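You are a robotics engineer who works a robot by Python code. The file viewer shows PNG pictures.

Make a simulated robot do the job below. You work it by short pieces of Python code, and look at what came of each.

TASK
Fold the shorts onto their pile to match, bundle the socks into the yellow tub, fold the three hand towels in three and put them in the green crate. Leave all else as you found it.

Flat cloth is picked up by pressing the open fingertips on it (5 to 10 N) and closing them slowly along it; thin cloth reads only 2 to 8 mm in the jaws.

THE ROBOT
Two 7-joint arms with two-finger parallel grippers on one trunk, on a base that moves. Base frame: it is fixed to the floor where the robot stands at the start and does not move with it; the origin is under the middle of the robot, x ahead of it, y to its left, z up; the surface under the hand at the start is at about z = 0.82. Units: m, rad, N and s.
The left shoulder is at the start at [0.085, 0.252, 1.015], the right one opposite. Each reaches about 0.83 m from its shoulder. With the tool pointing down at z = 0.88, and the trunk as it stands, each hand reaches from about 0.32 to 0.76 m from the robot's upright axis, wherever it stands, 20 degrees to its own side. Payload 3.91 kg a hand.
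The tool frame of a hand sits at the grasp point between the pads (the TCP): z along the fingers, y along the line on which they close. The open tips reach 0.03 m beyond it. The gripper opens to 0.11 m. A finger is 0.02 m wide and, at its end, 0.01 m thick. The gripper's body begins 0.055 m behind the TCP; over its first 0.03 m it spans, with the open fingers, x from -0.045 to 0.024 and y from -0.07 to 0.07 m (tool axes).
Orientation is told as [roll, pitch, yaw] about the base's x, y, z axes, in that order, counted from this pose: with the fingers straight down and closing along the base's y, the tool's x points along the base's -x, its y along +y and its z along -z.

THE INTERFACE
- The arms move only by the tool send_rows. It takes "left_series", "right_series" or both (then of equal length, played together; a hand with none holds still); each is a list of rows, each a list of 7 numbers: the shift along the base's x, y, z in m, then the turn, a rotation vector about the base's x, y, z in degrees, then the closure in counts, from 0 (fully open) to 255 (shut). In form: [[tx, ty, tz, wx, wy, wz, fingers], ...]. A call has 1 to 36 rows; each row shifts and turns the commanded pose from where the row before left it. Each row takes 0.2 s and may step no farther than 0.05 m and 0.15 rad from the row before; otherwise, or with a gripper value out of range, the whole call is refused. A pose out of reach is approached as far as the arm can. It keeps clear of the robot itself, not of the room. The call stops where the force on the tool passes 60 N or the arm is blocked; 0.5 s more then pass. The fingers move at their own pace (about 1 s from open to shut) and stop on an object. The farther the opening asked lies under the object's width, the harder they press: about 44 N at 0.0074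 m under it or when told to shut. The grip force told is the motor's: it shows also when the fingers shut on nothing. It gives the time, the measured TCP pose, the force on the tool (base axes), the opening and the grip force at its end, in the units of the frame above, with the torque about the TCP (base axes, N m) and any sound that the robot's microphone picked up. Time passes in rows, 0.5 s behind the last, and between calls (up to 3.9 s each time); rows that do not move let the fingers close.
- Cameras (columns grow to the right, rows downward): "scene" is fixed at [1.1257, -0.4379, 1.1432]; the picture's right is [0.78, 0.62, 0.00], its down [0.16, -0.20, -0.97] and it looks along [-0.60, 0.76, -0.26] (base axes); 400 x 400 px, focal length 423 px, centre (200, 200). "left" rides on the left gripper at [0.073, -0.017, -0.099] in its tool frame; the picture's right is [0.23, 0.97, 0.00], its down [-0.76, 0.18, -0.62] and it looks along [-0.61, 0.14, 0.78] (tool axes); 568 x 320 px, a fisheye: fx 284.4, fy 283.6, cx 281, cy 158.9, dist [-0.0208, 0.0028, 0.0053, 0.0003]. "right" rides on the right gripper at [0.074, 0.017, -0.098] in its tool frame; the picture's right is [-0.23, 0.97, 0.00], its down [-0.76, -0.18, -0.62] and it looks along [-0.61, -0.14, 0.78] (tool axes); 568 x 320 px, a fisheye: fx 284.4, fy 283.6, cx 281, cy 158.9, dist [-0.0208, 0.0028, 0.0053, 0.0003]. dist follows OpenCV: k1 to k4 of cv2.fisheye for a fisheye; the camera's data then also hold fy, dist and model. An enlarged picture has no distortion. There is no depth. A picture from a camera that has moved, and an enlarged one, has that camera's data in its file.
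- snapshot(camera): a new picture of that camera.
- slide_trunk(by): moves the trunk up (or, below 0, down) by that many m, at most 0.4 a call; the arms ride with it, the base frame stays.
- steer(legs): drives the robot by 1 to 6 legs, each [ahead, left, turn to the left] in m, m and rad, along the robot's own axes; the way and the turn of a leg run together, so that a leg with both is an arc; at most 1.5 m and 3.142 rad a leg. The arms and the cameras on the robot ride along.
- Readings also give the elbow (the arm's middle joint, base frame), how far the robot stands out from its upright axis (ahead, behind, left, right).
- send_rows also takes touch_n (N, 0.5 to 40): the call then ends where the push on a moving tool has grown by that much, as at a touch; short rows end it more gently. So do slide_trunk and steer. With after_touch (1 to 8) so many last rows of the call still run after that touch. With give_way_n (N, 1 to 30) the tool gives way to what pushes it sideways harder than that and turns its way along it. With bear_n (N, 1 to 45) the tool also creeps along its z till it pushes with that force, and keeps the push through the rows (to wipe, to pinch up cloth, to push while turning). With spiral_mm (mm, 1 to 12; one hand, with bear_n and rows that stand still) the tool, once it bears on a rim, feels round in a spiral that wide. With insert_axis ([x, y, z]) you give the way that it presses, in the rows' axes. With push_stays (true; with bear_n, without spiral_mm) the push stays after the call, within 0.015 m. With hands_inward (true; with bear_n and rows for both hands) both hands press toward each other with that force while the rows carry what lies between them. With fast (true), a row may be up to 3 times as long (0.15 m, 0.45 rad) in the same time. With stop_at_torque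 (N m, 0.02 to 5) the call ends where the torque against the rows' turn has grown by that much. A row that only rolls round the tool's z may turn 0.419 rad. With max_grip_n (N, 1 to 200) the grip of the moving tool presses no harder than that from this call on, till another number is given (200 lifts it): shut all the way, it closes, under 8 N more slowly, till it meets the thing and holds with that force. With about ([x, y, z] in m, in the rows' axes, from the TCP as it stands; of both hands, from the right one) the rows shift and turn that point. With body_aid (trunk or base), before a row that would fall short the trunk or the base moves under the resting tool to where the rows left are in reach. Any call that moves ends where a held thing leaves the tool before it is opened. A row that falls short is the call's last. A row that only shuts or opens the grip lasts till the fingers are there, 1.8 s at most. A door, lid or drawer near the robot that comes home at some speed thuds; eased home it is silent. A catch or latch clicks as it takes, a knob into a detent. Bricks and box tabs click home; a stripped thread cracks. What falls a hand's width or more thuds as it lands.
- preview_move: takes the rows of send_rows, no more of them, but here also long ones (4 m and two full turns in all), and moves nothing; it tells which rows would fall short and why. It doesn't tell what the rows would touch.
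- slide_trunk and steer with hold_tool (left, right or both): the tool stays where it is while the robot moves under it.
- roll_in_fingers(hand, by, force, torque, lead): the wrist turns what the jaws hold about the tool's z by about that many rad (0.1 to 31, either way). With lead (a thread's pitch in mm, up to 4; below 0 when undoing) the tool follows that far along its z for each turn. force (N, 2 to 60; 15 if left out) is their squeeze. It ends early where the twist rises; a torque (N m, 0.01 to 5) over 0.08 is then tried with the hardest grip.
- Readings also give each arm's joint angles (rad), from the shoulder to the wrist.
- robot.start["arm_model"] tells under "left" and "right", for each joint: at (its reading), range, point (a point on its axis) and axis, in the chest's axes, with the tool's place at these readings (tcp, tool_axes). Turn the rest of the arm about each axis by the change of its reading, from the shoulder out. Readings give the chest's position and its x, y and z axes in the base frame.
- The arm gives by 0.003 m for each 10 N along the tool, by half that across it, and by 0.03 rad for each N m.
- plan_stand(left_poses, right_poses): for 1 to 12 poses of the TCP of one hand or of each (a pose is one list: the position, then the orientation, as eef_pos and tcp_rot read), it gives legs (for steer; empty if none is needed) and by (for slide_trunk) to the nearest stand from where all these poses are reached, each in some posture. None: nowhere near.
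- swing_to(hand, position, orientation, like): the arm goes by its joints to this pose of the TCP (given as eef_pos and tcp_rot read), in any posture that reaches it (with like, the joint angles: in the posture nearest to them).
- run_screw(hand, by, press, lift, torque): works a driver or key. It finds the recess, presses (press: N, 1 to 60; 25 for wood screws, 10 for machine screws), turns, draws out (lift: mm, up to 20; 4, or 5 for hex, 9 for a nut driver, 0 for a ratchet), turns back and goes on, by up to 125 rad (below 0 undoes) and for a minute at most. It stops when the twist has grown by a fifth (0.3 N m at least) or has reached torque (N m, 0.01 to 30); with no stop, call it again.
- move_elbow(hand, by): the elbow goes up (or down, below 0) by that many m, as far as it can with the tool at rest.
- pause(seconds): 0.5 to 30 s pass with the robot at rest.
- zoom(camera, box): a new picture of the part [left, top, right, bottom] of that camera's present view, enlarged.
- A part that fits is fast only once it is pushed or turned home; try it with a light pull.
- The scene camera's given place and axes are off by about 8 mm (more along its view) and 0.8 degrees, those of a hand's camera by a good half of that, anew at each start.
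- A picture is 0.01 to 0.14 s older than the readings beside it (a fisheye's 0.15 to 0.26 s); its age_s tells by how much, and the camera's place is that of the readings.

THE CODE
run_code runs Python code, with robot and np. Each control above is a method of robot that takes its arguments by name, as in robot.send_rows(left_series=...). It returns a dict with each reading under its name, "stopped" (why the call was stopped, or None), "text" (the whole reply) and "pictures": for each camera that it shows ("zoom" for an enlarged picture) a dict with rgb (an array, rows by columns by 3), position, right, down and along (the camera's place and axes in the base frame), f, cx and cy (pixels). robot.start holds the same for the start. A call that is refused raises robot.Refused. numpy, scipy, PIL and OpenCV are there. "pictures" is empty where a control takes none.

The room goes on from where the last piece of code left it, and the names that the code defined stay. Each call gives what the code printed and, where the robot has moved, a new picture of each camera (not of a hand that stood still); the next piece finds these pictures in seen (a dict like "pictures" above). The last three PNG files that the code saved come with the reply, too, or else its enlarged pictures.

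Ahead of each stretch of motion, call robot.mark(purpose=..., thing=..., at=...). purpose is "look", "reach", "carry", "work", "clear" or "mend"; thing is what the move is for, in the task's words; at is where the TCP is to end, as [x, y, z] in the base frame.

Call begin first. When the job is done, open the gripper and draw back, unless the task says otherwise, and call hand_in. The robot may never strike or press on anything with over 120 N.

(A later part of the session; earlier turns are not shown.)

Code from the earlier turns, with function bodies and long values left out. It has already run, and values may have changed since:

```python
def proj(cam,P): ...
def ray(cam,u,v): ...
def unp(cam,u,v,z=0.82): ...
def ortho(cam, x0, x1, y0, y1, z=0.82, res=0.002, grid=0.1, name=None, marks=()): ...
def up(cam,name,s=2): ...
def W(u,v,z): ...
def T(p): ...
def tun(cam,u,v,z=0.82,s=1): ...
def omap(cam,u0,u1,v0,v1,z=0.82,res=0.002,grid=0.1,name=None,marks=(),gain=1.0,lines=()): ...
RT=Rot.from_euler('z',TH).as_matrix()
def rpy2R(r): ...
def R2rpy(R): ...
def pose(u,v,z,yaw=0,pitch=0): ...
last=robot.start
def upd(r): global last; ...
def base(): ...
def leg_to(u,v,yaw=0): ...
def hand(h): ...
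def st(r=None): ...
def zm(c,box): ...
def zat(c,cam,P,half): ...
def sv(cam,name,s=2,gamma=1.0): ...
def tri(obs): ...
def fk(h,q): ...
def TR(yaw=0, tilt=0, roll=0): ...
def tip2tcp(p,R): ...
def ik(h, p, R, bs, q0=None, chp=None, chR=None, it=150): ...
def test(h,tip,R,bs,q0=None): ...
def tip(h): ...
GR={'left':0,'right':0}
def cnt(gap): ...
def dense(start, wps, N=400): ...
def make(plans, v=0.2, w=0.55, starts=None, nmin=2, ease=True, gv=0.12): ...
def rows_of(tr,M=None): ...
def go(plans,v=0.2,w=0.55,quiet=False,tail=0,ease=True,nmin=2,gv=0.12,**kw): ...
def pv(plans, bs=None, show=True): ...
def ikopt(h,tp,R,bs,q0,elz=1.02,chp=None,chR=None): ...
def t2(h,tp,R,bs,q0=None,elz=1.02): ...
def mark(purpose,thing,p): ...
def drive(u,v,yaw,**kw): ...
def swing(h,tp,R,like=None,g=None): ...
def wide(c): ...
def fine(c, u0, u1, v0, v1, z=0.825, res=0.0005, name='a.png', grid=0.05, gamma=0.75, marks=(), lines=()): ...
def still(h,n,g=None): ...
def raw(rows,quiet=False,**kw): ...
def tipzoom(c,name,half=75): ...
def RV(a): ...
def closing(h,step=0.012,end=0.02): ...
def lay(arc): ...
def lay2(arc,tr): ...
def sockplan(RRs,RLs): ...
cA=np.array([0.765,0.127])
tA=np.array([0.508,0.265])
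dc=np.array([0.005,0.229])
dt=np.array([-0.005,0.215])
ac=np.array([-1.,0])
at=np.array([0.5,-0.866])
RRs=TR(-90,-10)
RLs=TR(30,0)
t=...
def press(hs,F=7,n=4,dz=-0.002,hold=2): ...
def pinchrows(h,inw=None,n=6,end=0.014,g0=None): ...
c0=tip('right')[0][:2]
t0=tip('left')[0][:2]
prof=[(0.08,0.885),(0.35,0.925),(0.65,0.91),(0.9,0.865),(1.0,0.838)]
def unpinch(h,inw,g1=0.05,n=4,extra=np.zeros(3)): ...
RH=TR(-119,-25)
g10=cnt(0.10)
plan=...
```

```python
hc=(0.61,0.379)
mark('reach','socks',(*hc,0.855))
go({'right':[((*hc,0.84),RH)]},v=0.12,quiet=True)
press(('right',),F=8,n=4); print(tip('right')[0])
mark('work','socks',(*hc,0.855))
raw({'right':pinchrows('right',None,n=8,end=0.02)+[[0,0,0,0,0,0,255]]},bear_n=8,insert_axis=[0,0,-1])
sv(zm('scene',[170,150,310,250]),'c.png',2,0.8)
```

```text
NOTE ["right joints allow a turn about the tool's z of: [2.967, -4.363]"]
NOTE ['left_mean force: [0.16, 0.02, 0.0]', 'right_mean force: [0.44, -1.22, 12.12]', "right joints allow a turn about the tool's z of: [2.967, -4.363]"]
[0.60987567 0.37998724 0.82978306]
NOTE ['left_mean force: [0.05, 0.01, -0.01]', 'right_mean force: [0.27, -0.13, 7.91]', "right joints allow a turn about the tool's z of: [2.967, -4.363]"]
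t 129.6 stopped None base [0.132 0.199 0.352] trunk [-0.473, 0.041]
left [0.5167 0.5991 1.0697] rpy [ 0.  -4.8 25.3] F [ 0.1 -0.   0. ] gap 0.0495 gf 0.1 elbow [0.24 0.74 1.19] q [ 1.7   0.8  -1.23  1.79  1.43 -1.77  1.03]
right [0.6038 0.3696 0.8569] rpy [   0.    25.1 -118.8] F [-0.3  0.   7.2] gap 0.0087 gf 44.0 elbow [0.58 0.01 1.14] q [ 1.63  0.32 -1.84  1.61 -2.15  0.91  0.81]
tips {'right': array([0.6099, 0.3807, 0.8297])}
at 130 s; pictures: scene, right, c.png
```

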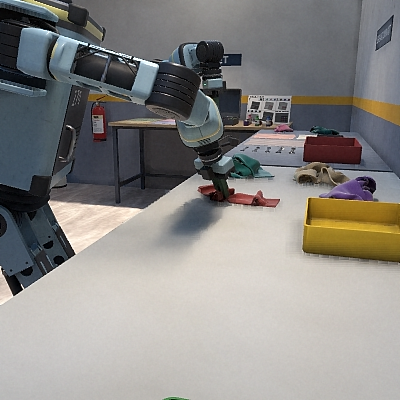

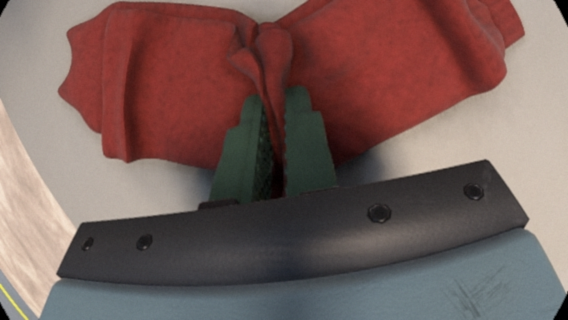

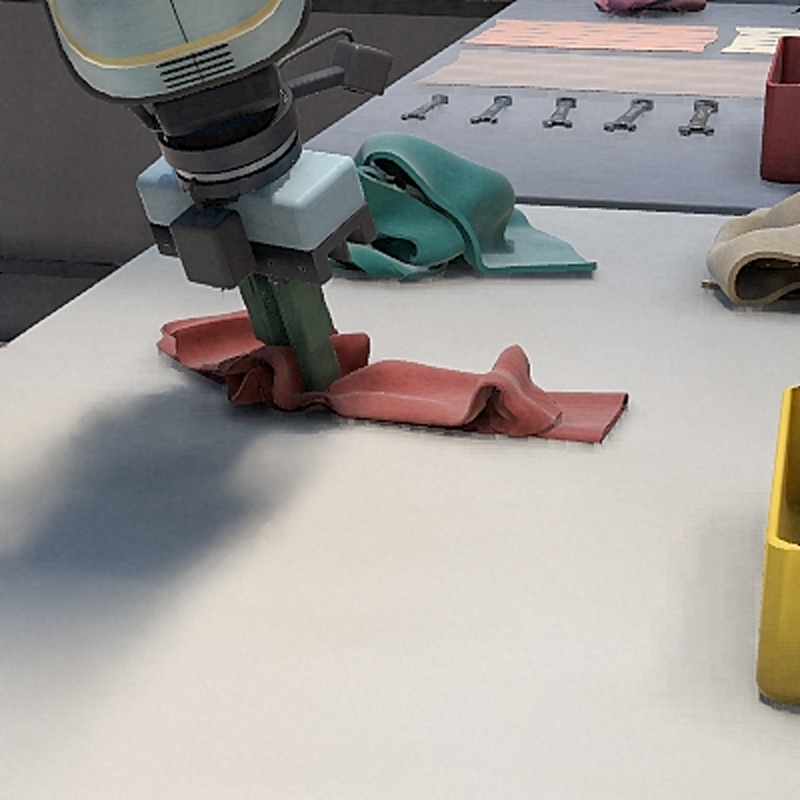

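```python
mark('work','socks',(0.72,0.28,1.06))
plan={'right':[((0.615,0.385,0.90),RH),((0.64,0.37,0.99),TR(-110,-12)),((0.72,0.28,1.025),TR(-90,0))]}
if 'every row' in pv(plan): go(plan,v=0.13)
sv(zm('scene',[190,110,320,240]),'c.png',2,0.8)
sv(zm('left',[0,0,160,160]),'b.png',1.5,0.8)
```

```text
every row is in reach
NOTE ["right joints allow a turn about the tool's z of: [3.316, -2.618]"]
rows 13
t 132.8 stopped None base [0.132 0.199 0.352] trunk [-0.473, 0.041]
left [0.517  0.5993 1.0697] rpy [ 0.  -4.8 25.3] F [0.2 0.2 0.1] gap 0.0495 gf 0.1 elbow [0.24 0.74 1.19] q [ 1.69  0.8  -1.23  1.79  1.43 -1.77  1.03]
right [0.7203 0.2789 1.051 ] rpy [  0.1  -0.1 -90.3] F [ 0.1 -0.1 -0.9] gap 0.0087 gf 44.1 elbow [0.59 0.   1.25] q [ 1.96  0.36 -1.68  1.24 -1.46  1.54 -0.34]
at 134 s; pictures: scene, right, c.png, b.png
```

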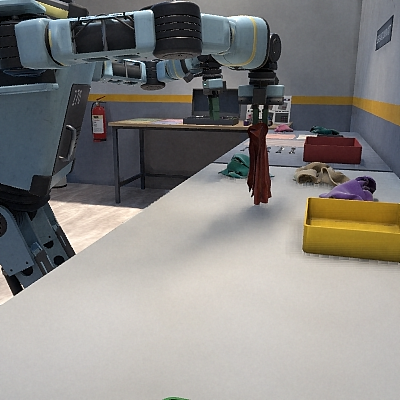

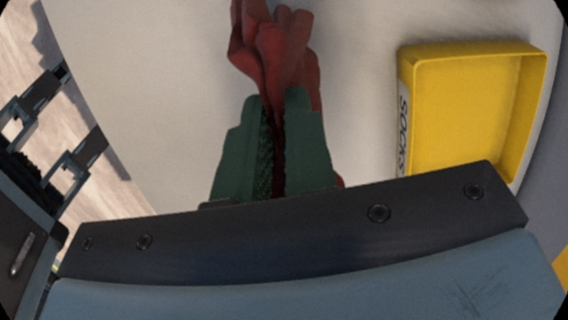

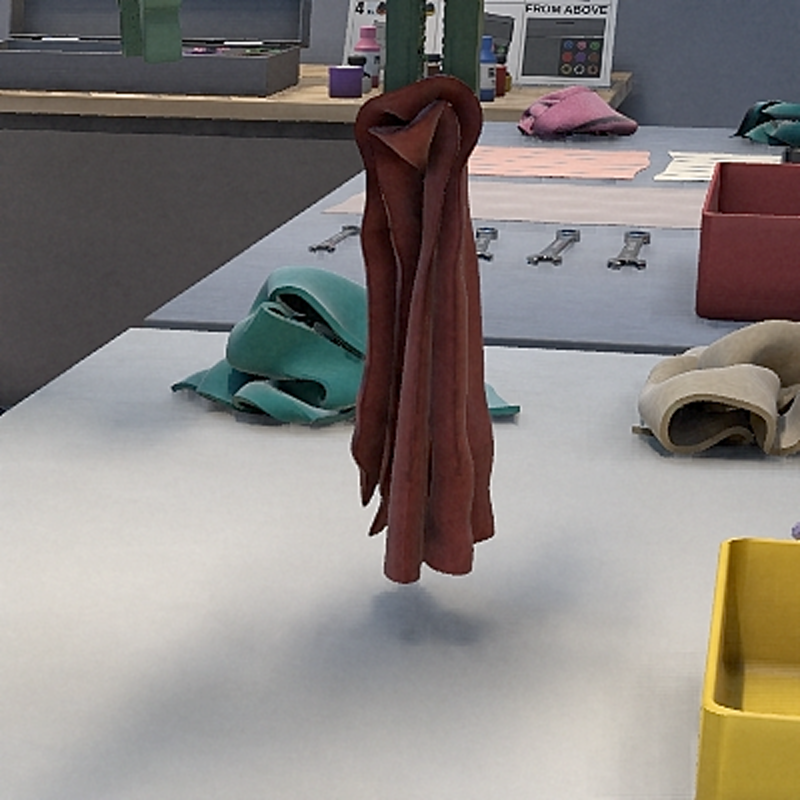

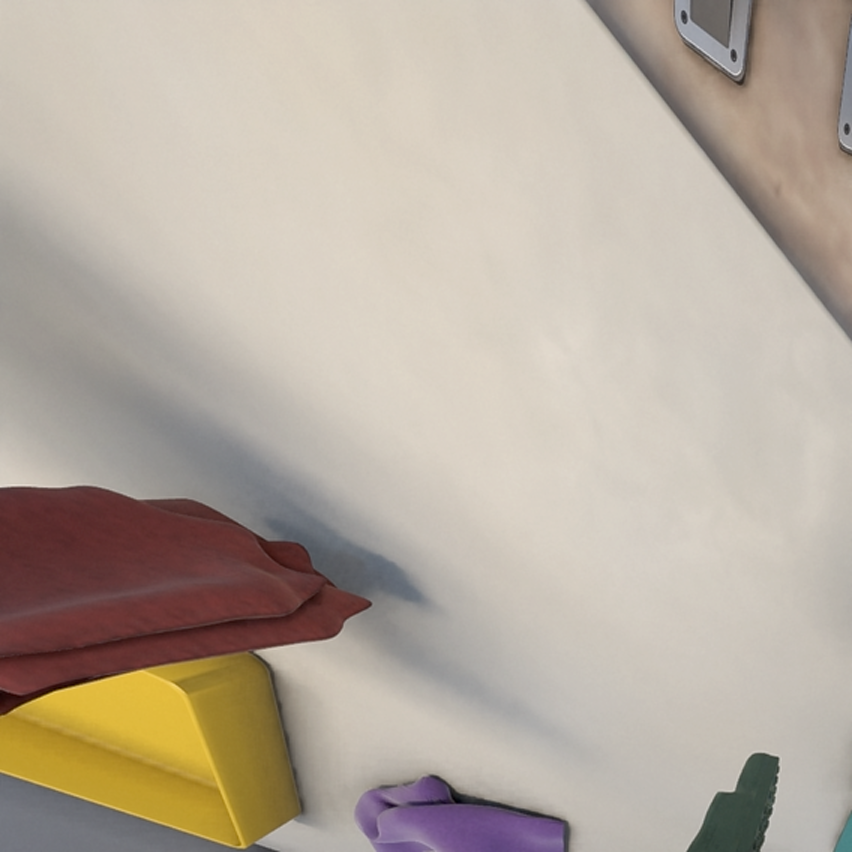

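```python
mark('work','socks',(0.585,0.15,0.875))
plan={'right':[((u,v,z),RV(a)@TR(-90,0)) for u,v,z,a in [(0.785,0.16,1.02,5),(0.775,0.15,0.99,10),(0.72,0.15,0.965,20),(0.655,0.15,0.91,32),(0.605,0.15,0.853,42)]]}
if 'every row' in pv(plan): go(plan,v=0.12)
sv(zm('scene',[190,130,320,260]),'c.png',2,0.8)
```

```text
every row is in reach
NOTE ["right joints allow a turn about the tool's z of: [2.443, -4.014]"]
rows 18
t 138.0 stopped None base [0.132 0.199 0.352] trunk [-0.473, 0.041]
left [0.5171 0.5991 1.0697] rpy [ 0.  -4.8 25.3] F [0.  0.1 0. ] gap 0.0495 gf 0.1 elbow [0.24 0.74 1.19] q [ 1.7   0.8  -1.23  1.79  1.43 -1.77  1.03]
right [0.5843 0.1501 0.875 ] rpy [ 41.9  -0.  -90.1] F [-0.1 -0.5 -0.4] gap 0.0081 gf 43.2 elbow [ 0.57 -0.11  1.14] q [ 1.64  0.66 -2.08  2.23 -2.76  1.61  0.62]
at 138 s; pictures: scene, right, c.png
```

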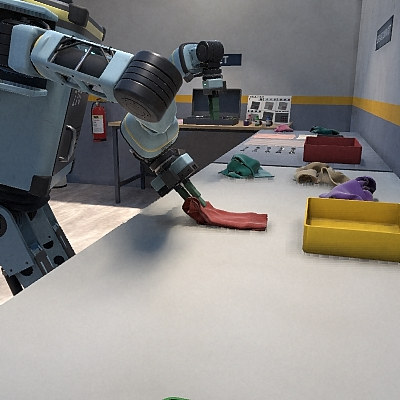

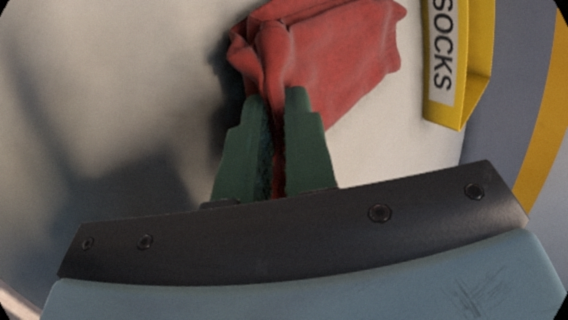

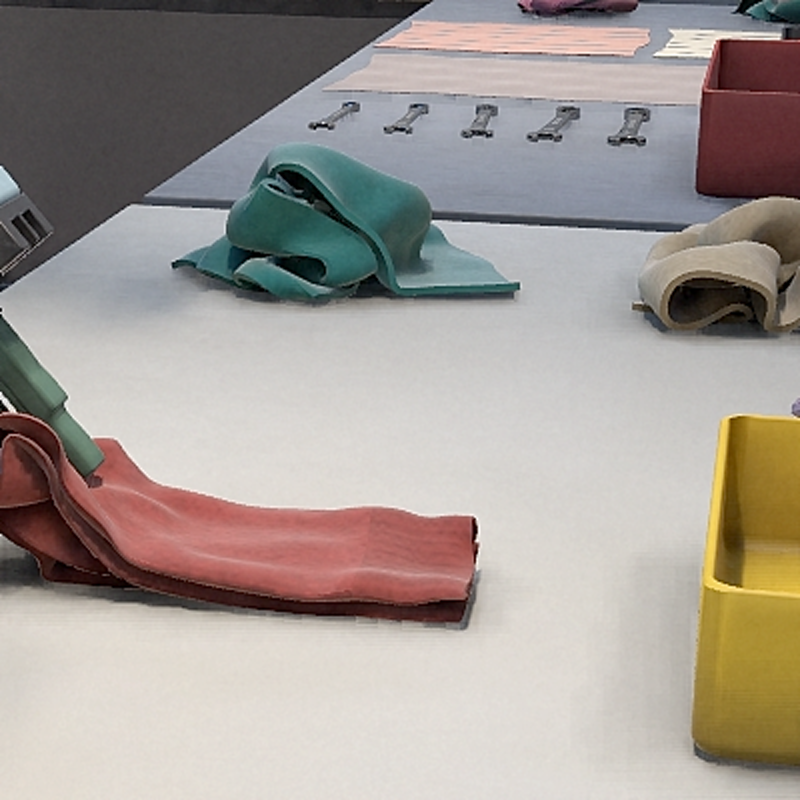

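```python
mark('reach','socks',(0.66,0.15,0.97))
g=cnt(0.035)
plan={'right':[((0.575,0.15,0.89),RV(40)@TR(-90,0),g),((0.59,0.15,0.935),RV(22)@TR(-90,0),cnt(0.06)),((0.66,0.14,0.94),TR(-90,0),cnt(0.105))]}
if 'every row' in pv(plan):
    raw({'right':[[0,0,0,0,0,0,g]]},quiet=True); go(plan,v=0.14)
fine('right',0.45,0.9,-0.05,0.35,name='a.png',res=0.0005,z=0.84)
sv(zm('scene',[170,140,300,270]),'c.png',2,0.8)
```

```text
every row is in reach
NOTE ['left_mean force: [-0.05, 0.12, -0.05]', 'right_mean force: [0.25, -0.5, -0.29]', "right joints allow a turn about the tool's z of: [2.443, -4.014]"]
NOTE ["right joints allow a turn about the tool's z of: [3.142, -2.793]"]
rows 10
t 141.2 stopped None base [0.132 0.199 0.352] trunk [-0.473, 0.041]
left [0.5172 0.5992 1.0696] rpy [ 0.  -4.8 25.3] F [0.  0.1 0. ] gap 0.0495 gf 0.1 elbow [0.24 0.74 1.19] q [ 1.7   0.8  -1.23  1.79  1.43 -1.77  1.03]
right [0.66   0.1403 0.9702] rpy [ -0.5   0.3 -89.8] F [ 0.6  0.1 -0.6] gap 0.1053 gf 0.2 elbow [ 0.57 -0.15  1.21] q [ 1.85  0.82 -1.72  1.82 -1.61  1.41 -0.22]
at 141 s; pictures: scene, right, a.png, c.png
```

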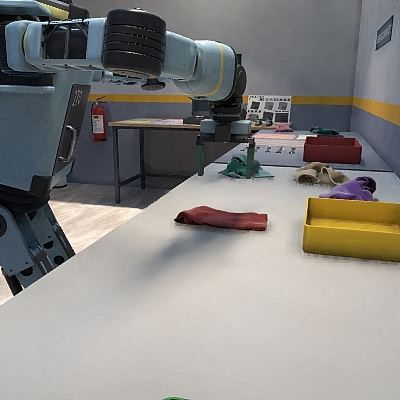

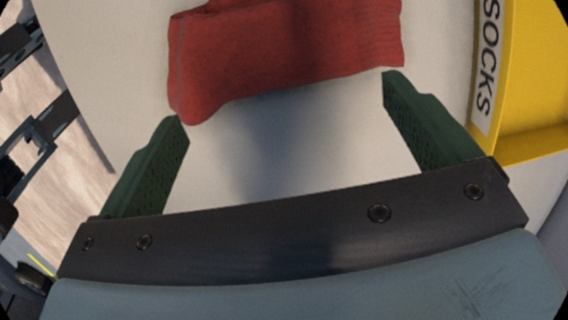

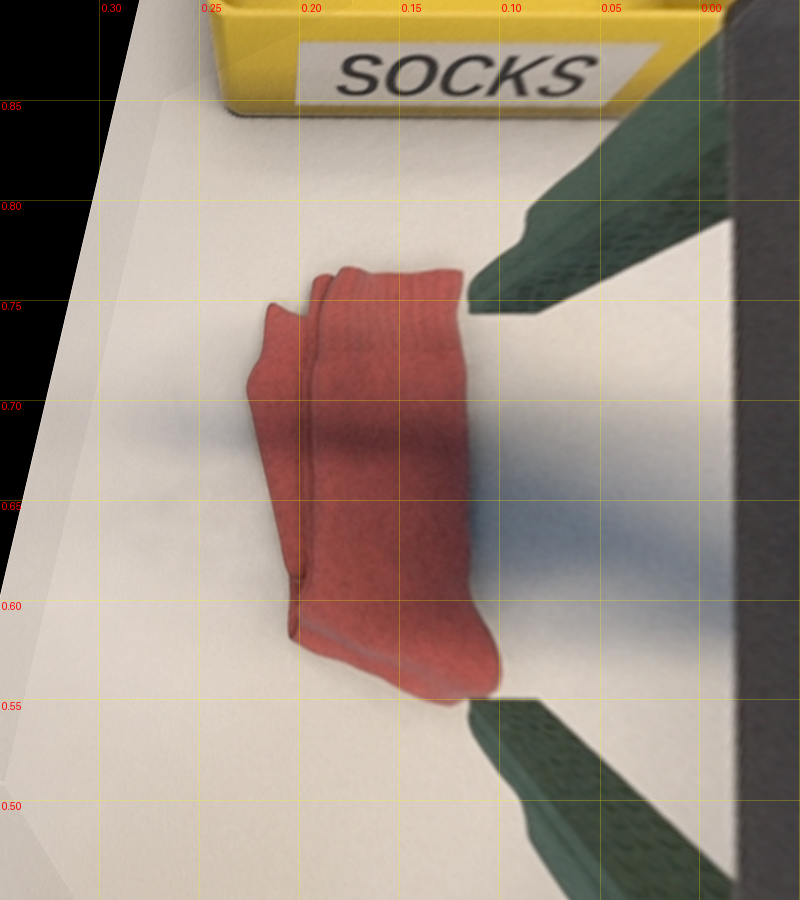

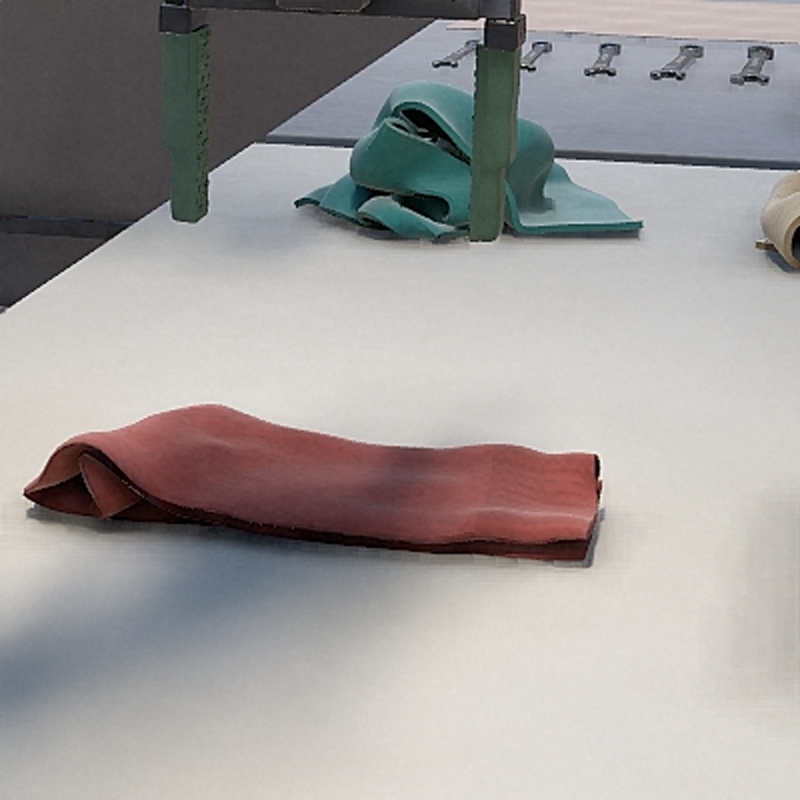

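```python
hc=(0.665,0.167); RB=TR(-90,0)
mark('reach','socks',(*hc,0.86))
go({'right':[((*hc,0.84),RB,cnt(0.10))]},v=0.12,quiet=True)
press(('right',),F=9,n=3); print(tip('right')[0])
mark('work','socks',(*hc,0.86))
raw({'right':pinchrows('right',None,n=8,end=0.028)+[[0,0,0,0,0,0,255]]},bear_n=9,insert_axis=[0,0,-1])
if last['right_finger_gap']>0.008:
    mark('carry','socks',(0.74,0.13,1.0))
    go({'right':[((0.668,0.165,0.90),RB),((0.74,0.13,0.97),RV(8)@RB)]},v=0.12)
sv(zm('scene',[200,130,320,250]),'c.png',2,0.8)
fine('right',0.75,1.2,-0.1,0.35,name='a.png',res=0.0006,z=0.88);
```

```text
NOTE ["right joints allow a turn about the tool's z of: [3.142, -2.793]"]
NOTE ['left_mean force: [-0.06, 0.05, 0.12]', 'right_mean force: [1.2, -1.2, 10.85]', "right joints allow a turn about the tool's z of: [3.316, -2.793]"]
[0.66448295 0.16658995 0.83180121]
NOTE ['left_mean force: [-0.05, 0.0, 0.06]', 'right_mean force: [-0.6, -0.55, 8.97]', "right joints allow a turn about the tool's z of: [3.316, -2.793]"]
t 148.8 stopped None base [0.132 0.199 0.352] trunk [-0.473, 0.041]
left [0.5163 0.5991 1.0699] rpy [ 0.  -4.9 25.3] F [0.  0.1 0.1] gap 0.0495 gf 0.2 elbow [0.24 0.74 1.19] q [ 1.7   0.8  -1.23  1.79  1.43 -1.77  1.03]
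right [0.6648 0.1675 0.862 ] rpy [  0.2  -0.1 -90. ] F [-0.5 -0.6  9.2] gap 0.0117 gf 44.0 elbow [ 0.58 -0.11  1.16] q [ 1.66  0.68 -1.8   1.63 -1.76  1.24 -0.21]
tips {'right': array([0.6649, 0.1675, 0.832 ])}
NOTE ["right joints allow a turn about the tool's z of: [3.316, -2.618]"]
rows 9
t 151.1 stopped None base [0.132 0.199 0.352] trunk [-0.473, 0.041]
left [0.5171 0.5992 1.0695] rpy [ 0.  -4.8 25.3] F [-0.1 -0.1  0. ] gap 0.0495 gf 0.1 elbow [0.24 0.74 1.19] q [ 1.69  0.8  -1.23  1.79  1.43 -1.77  1.03]
right [0.7364 0.1295 0.996 ] rpy [  8.1  -0.2 -89.9] F [ 0.3 -0.1 -0.5] gap 0.0117 gf 43.5 elbow [ 0.57 -0.14  1.22] q [ 1.89  0.8  -1.72  1.64 -1.69  1.4  -0.36]
at 152 s; pictures: scene, right, c.png, a.png
```

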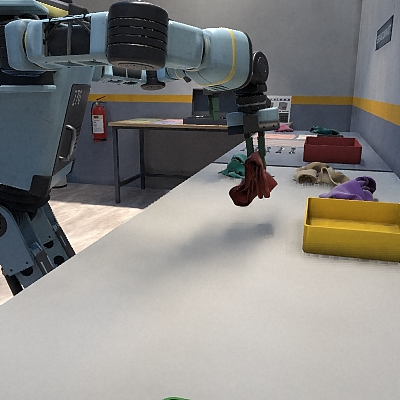

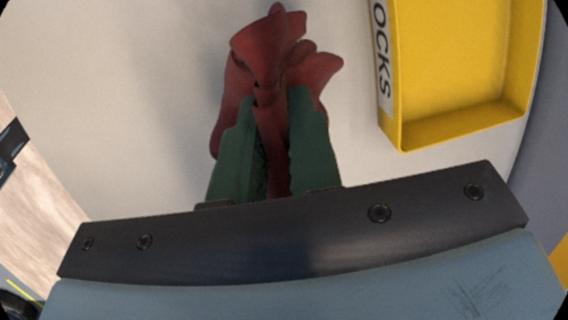

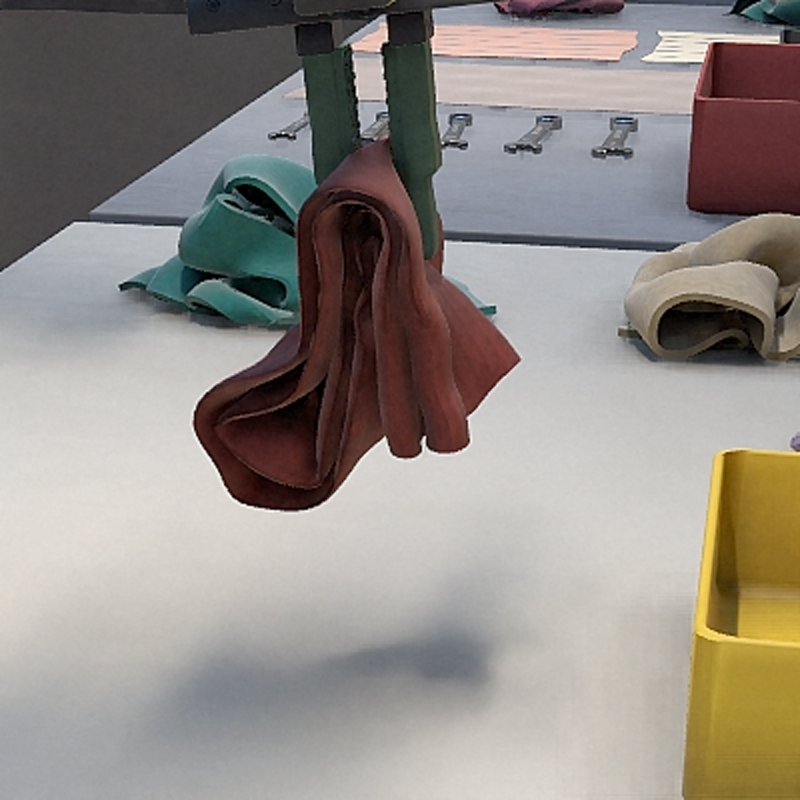

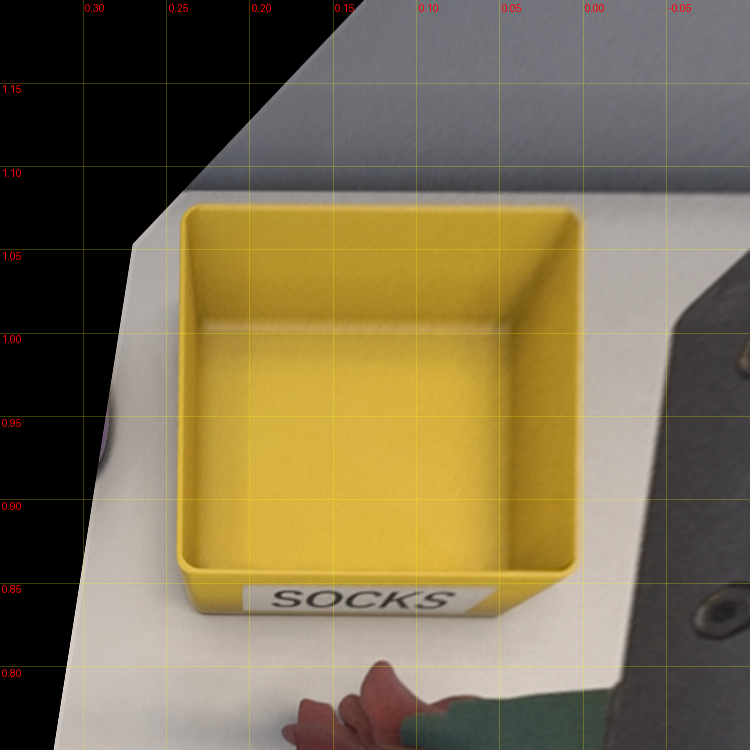

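```python
mark('carry','socks',(0.92,0.12,0.9))
plan={'right':[((u,0.12,z),RV(a)@RB) for u,z,a in [(0.86,0.995,28),(0.985,0.975,48),(1.0,0.93,50),(0.972,0.903,49),(0.942,0.878,47)]]}
if 'every row' in pv(plan): go(plan,v=0.13)
sv(zm('scene',[270,150,400,280]),'c.png',2,0.8)
sv(wide('right'),'a.png',1.6,0.7)
```

```text
every row is in reach
NOTE ["right joints allow a turn about the tool's z of: [3.665, -3.142]"]
rows 16
t 156.0 stopped None base [0.132 0.199 0.352] trunk [-0.473, 0.041]
left [0.5172 0.5993 1.0695] rpy [ 0.  -4.8 25.3] F [ 0.   0.1 -0.1] gap 0.0495 gf 0.1 elbow [0.24 0.74 1.19] q [ 1.69  0.8  -1.23  1.79  1.43 -1.77  1.03]
right [0.9195 0.1197 0.8977] rpy [ 47.1   0.1 -90.1] F [ 0.2 -0.3 -0.6] gap 0.0114 gf 42.6 elbow [ 0.58 -0.08  1.15] q [ 1.62  0.59 -1.79  1.1  -2.49  0.81 -0.16]
at 156 s; pictures: scene, right, c.png, a.png
```

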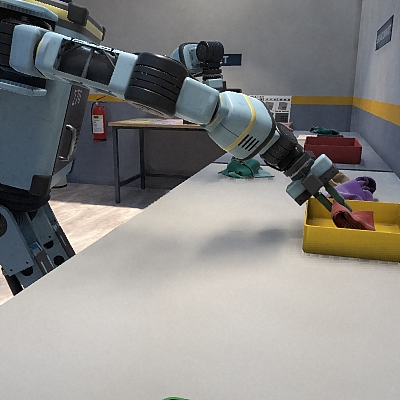

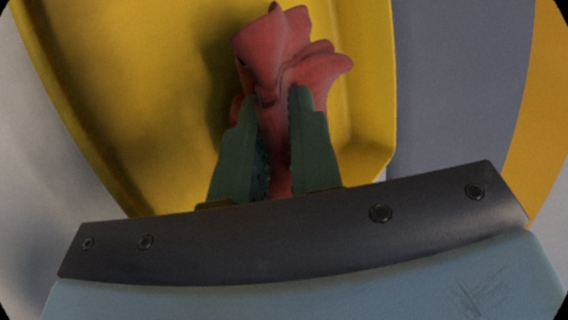

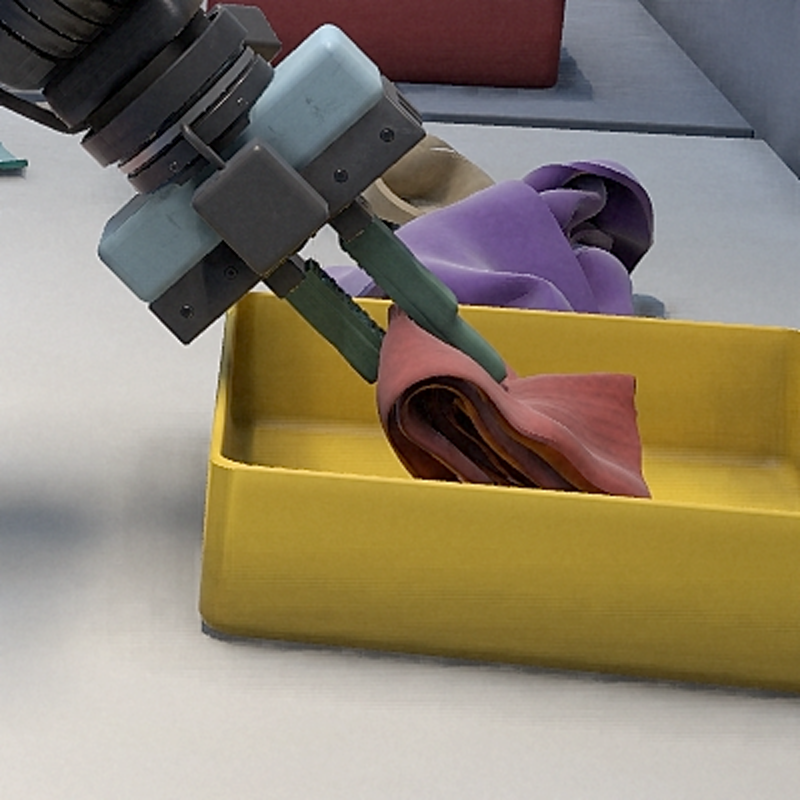

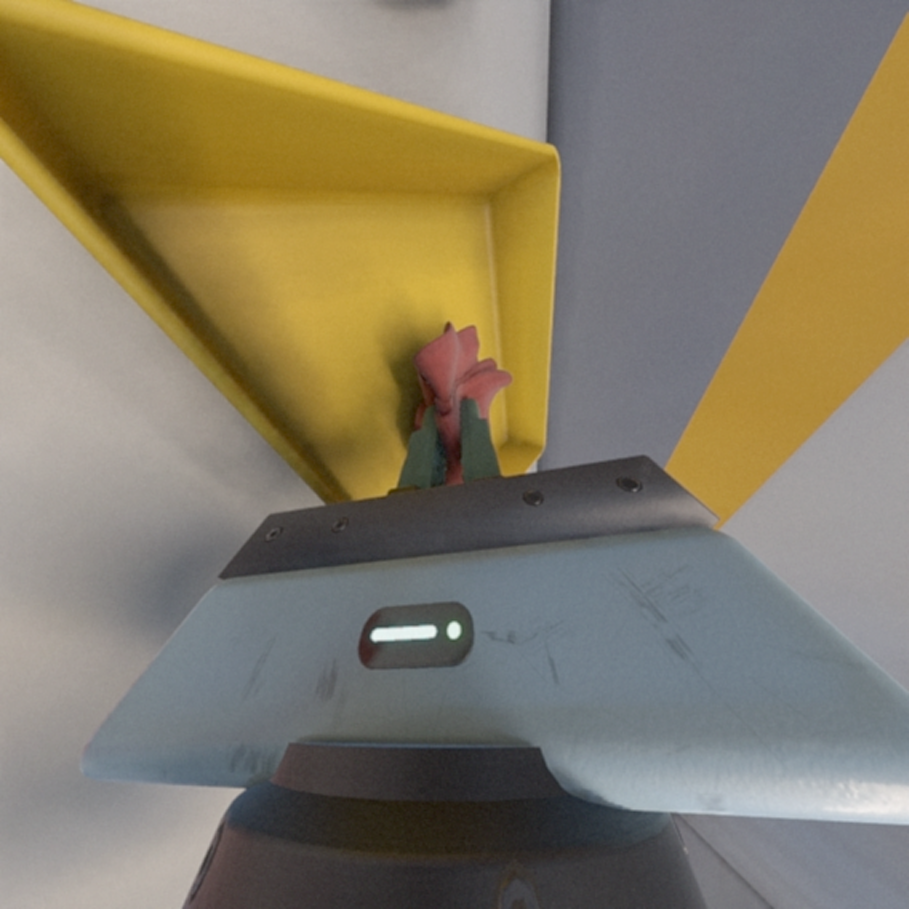

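```python
mark('clear','socks',(0.76,0.2,1.06))
g=cnt(0.045)
raw({'right':[[*map(float,W(-0.002,0,-0.008)),0,0,0,255],[0,0,0,0,0,0,g]]},quiet=True)
plan={'right':[((0.905,0.12,0.915),RV(47)@RB),((0.85,0.14,0.98),RV(30)@RB),((0.76,0.20,1.04),RV(8)@TR(-70,0))]}
if 'every row' in pv(plan): go(plan,v=0.16)
sv(zm('scene',[280,160,400,280]),'c.png',2,0.8)
fine('right',0.75,1.2,-0.1,0.35,name='a.png',res=0.0006,z=0.85);
```

```text
NOTE ["right joints allow a turn about the tool's z of: [3.665, -3.316]"]
every row is in reach
NOTE ["right joints allow a turn about the tool's z of: [3.665, -2.269]"]
rows 11
t 160.5 stopped None base [0.132 0.199 0.352] trunk [-0.473, 0.041]
left [0.5171 0.5992 1.0696] rpy [ 0.  -4.8 25.3] F [0.  0.1 0.2] gap 0.0495 gf 0.2 elbow [0.24 0.74 1.19] q [ 1.7   0.8  -1.23  1.79  1.43 -1.77  1.03]
right [0.7559 0.1995 1.0702] rpy [  7.4  -2.5 -70.3] F [ 0.6 -0.3 -0.4] gap 0.0453 gf 0.1 elbow [ 0.59 -0.07  1.25] q [ 1.97  0.58 -1.63  1.41 -1.6   1.53 -0.74]
at 160 s; pictures: scene, right, c.png, a.png
```

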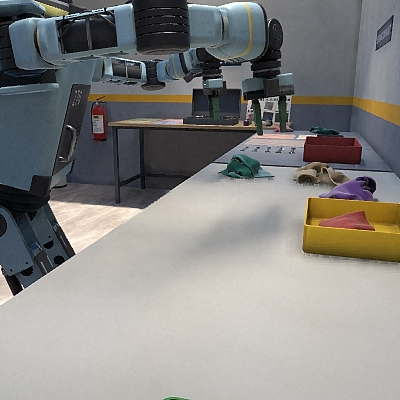

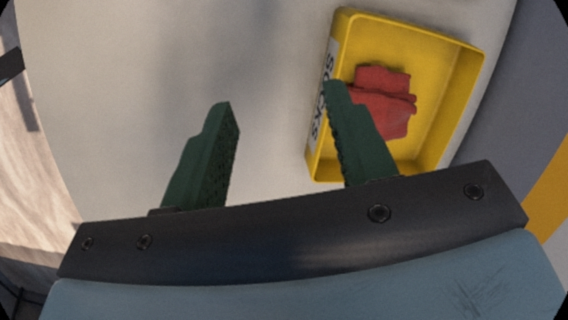

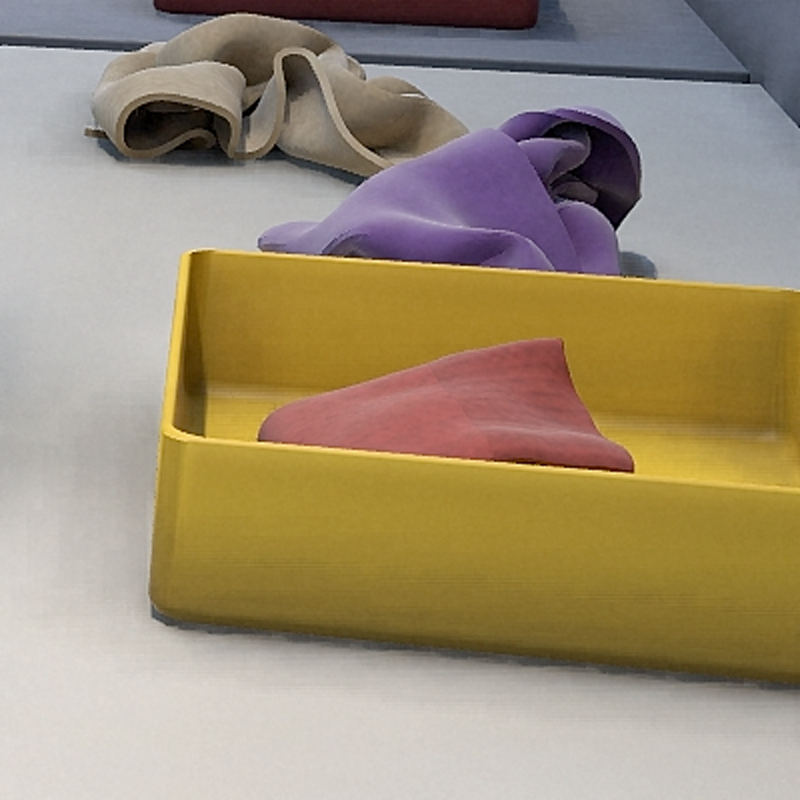

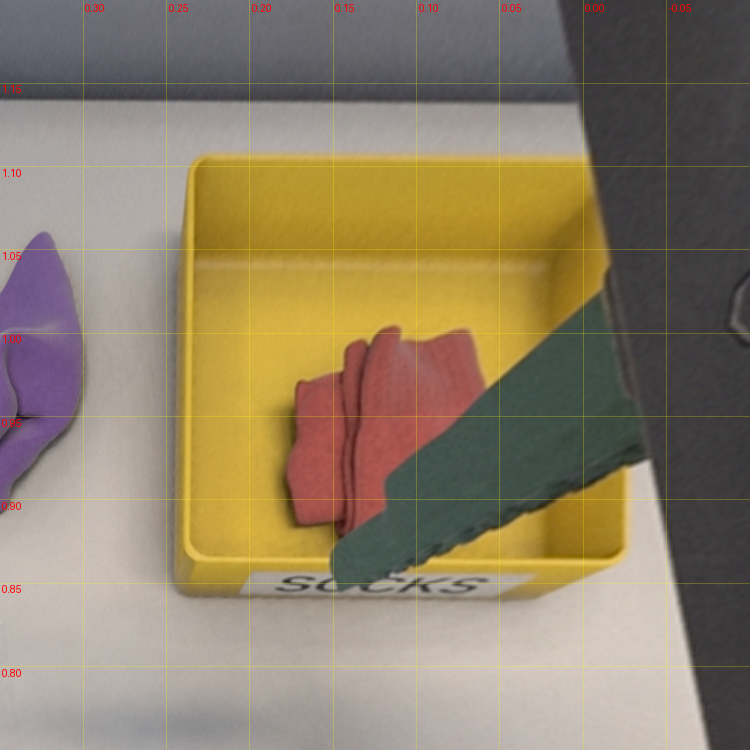

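```python
sv(zm('scene',[235,110,345,185]),'a.png',2.5,0.9)
sv(wide('left'),'b.png',2,0.8)
fine('left',0.35,1.25,0.2,2.2,name='c.png',res=0.0016,z=0.83,grid=0.1);
```

```text
at 160 s; pictures: a.png, b.png, c.png
```

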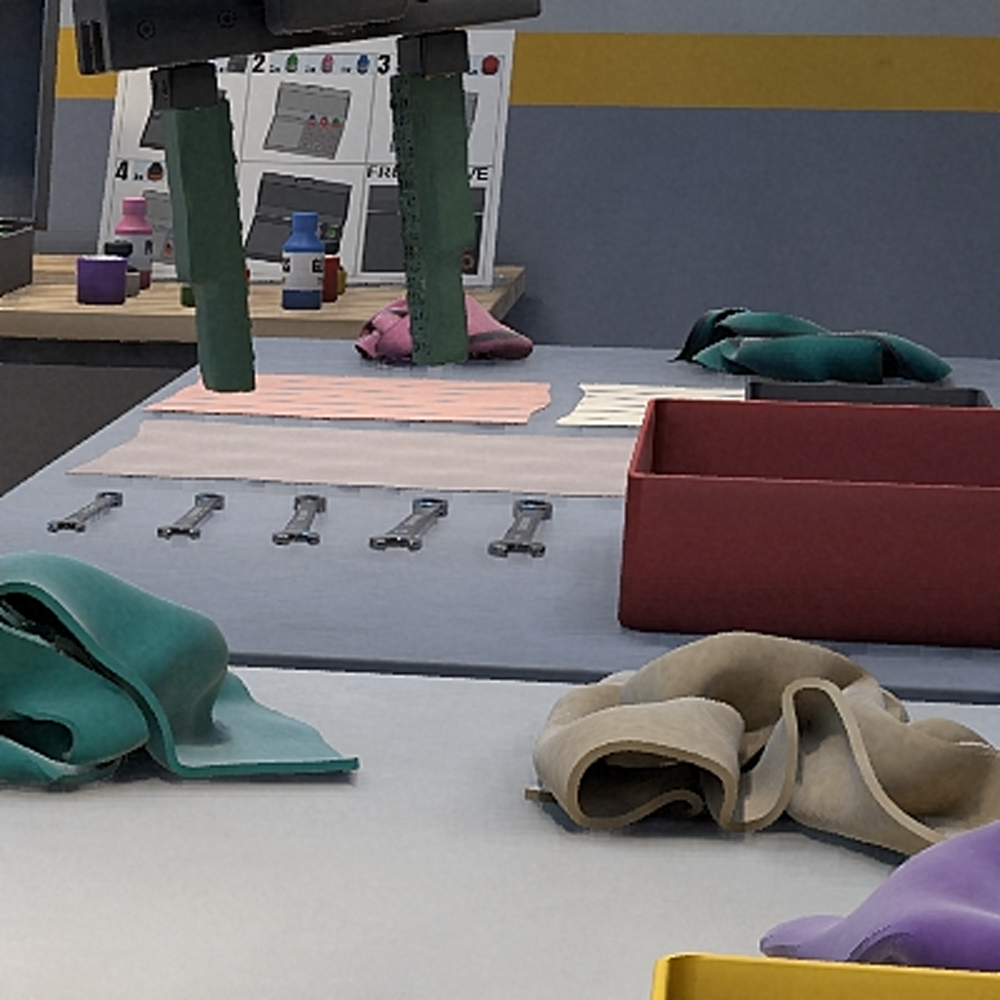

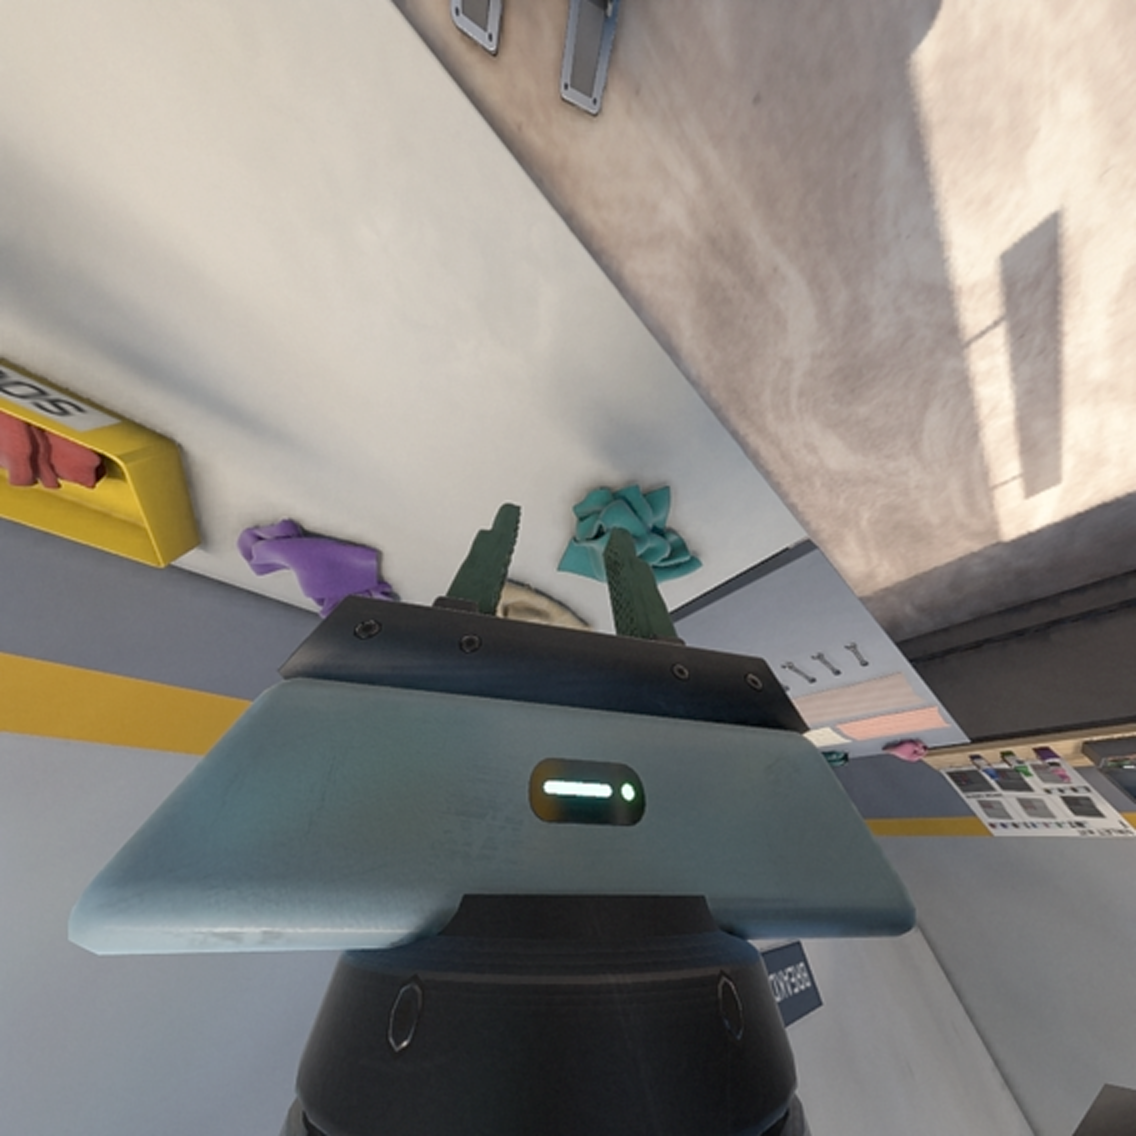

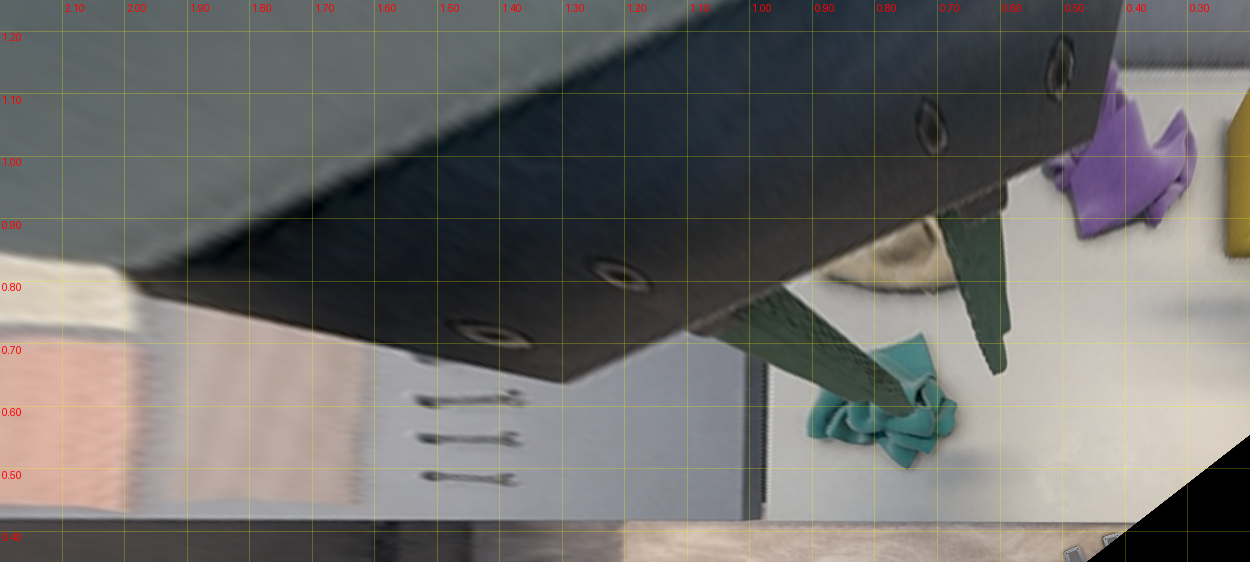

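```python
sv(zm('scene',[105,95,195,150]),'a.png',2.5,0.9)
sv(wide('right'),'b.png',2,0.8)
cam=robot.snapshot(camera='left')['pictures']['left']
sv(zm('left',[455,190,568,300]),'c.png',2,0.8)
```

```text
at 160 s; pictures: a.png, b.png, c.png
```

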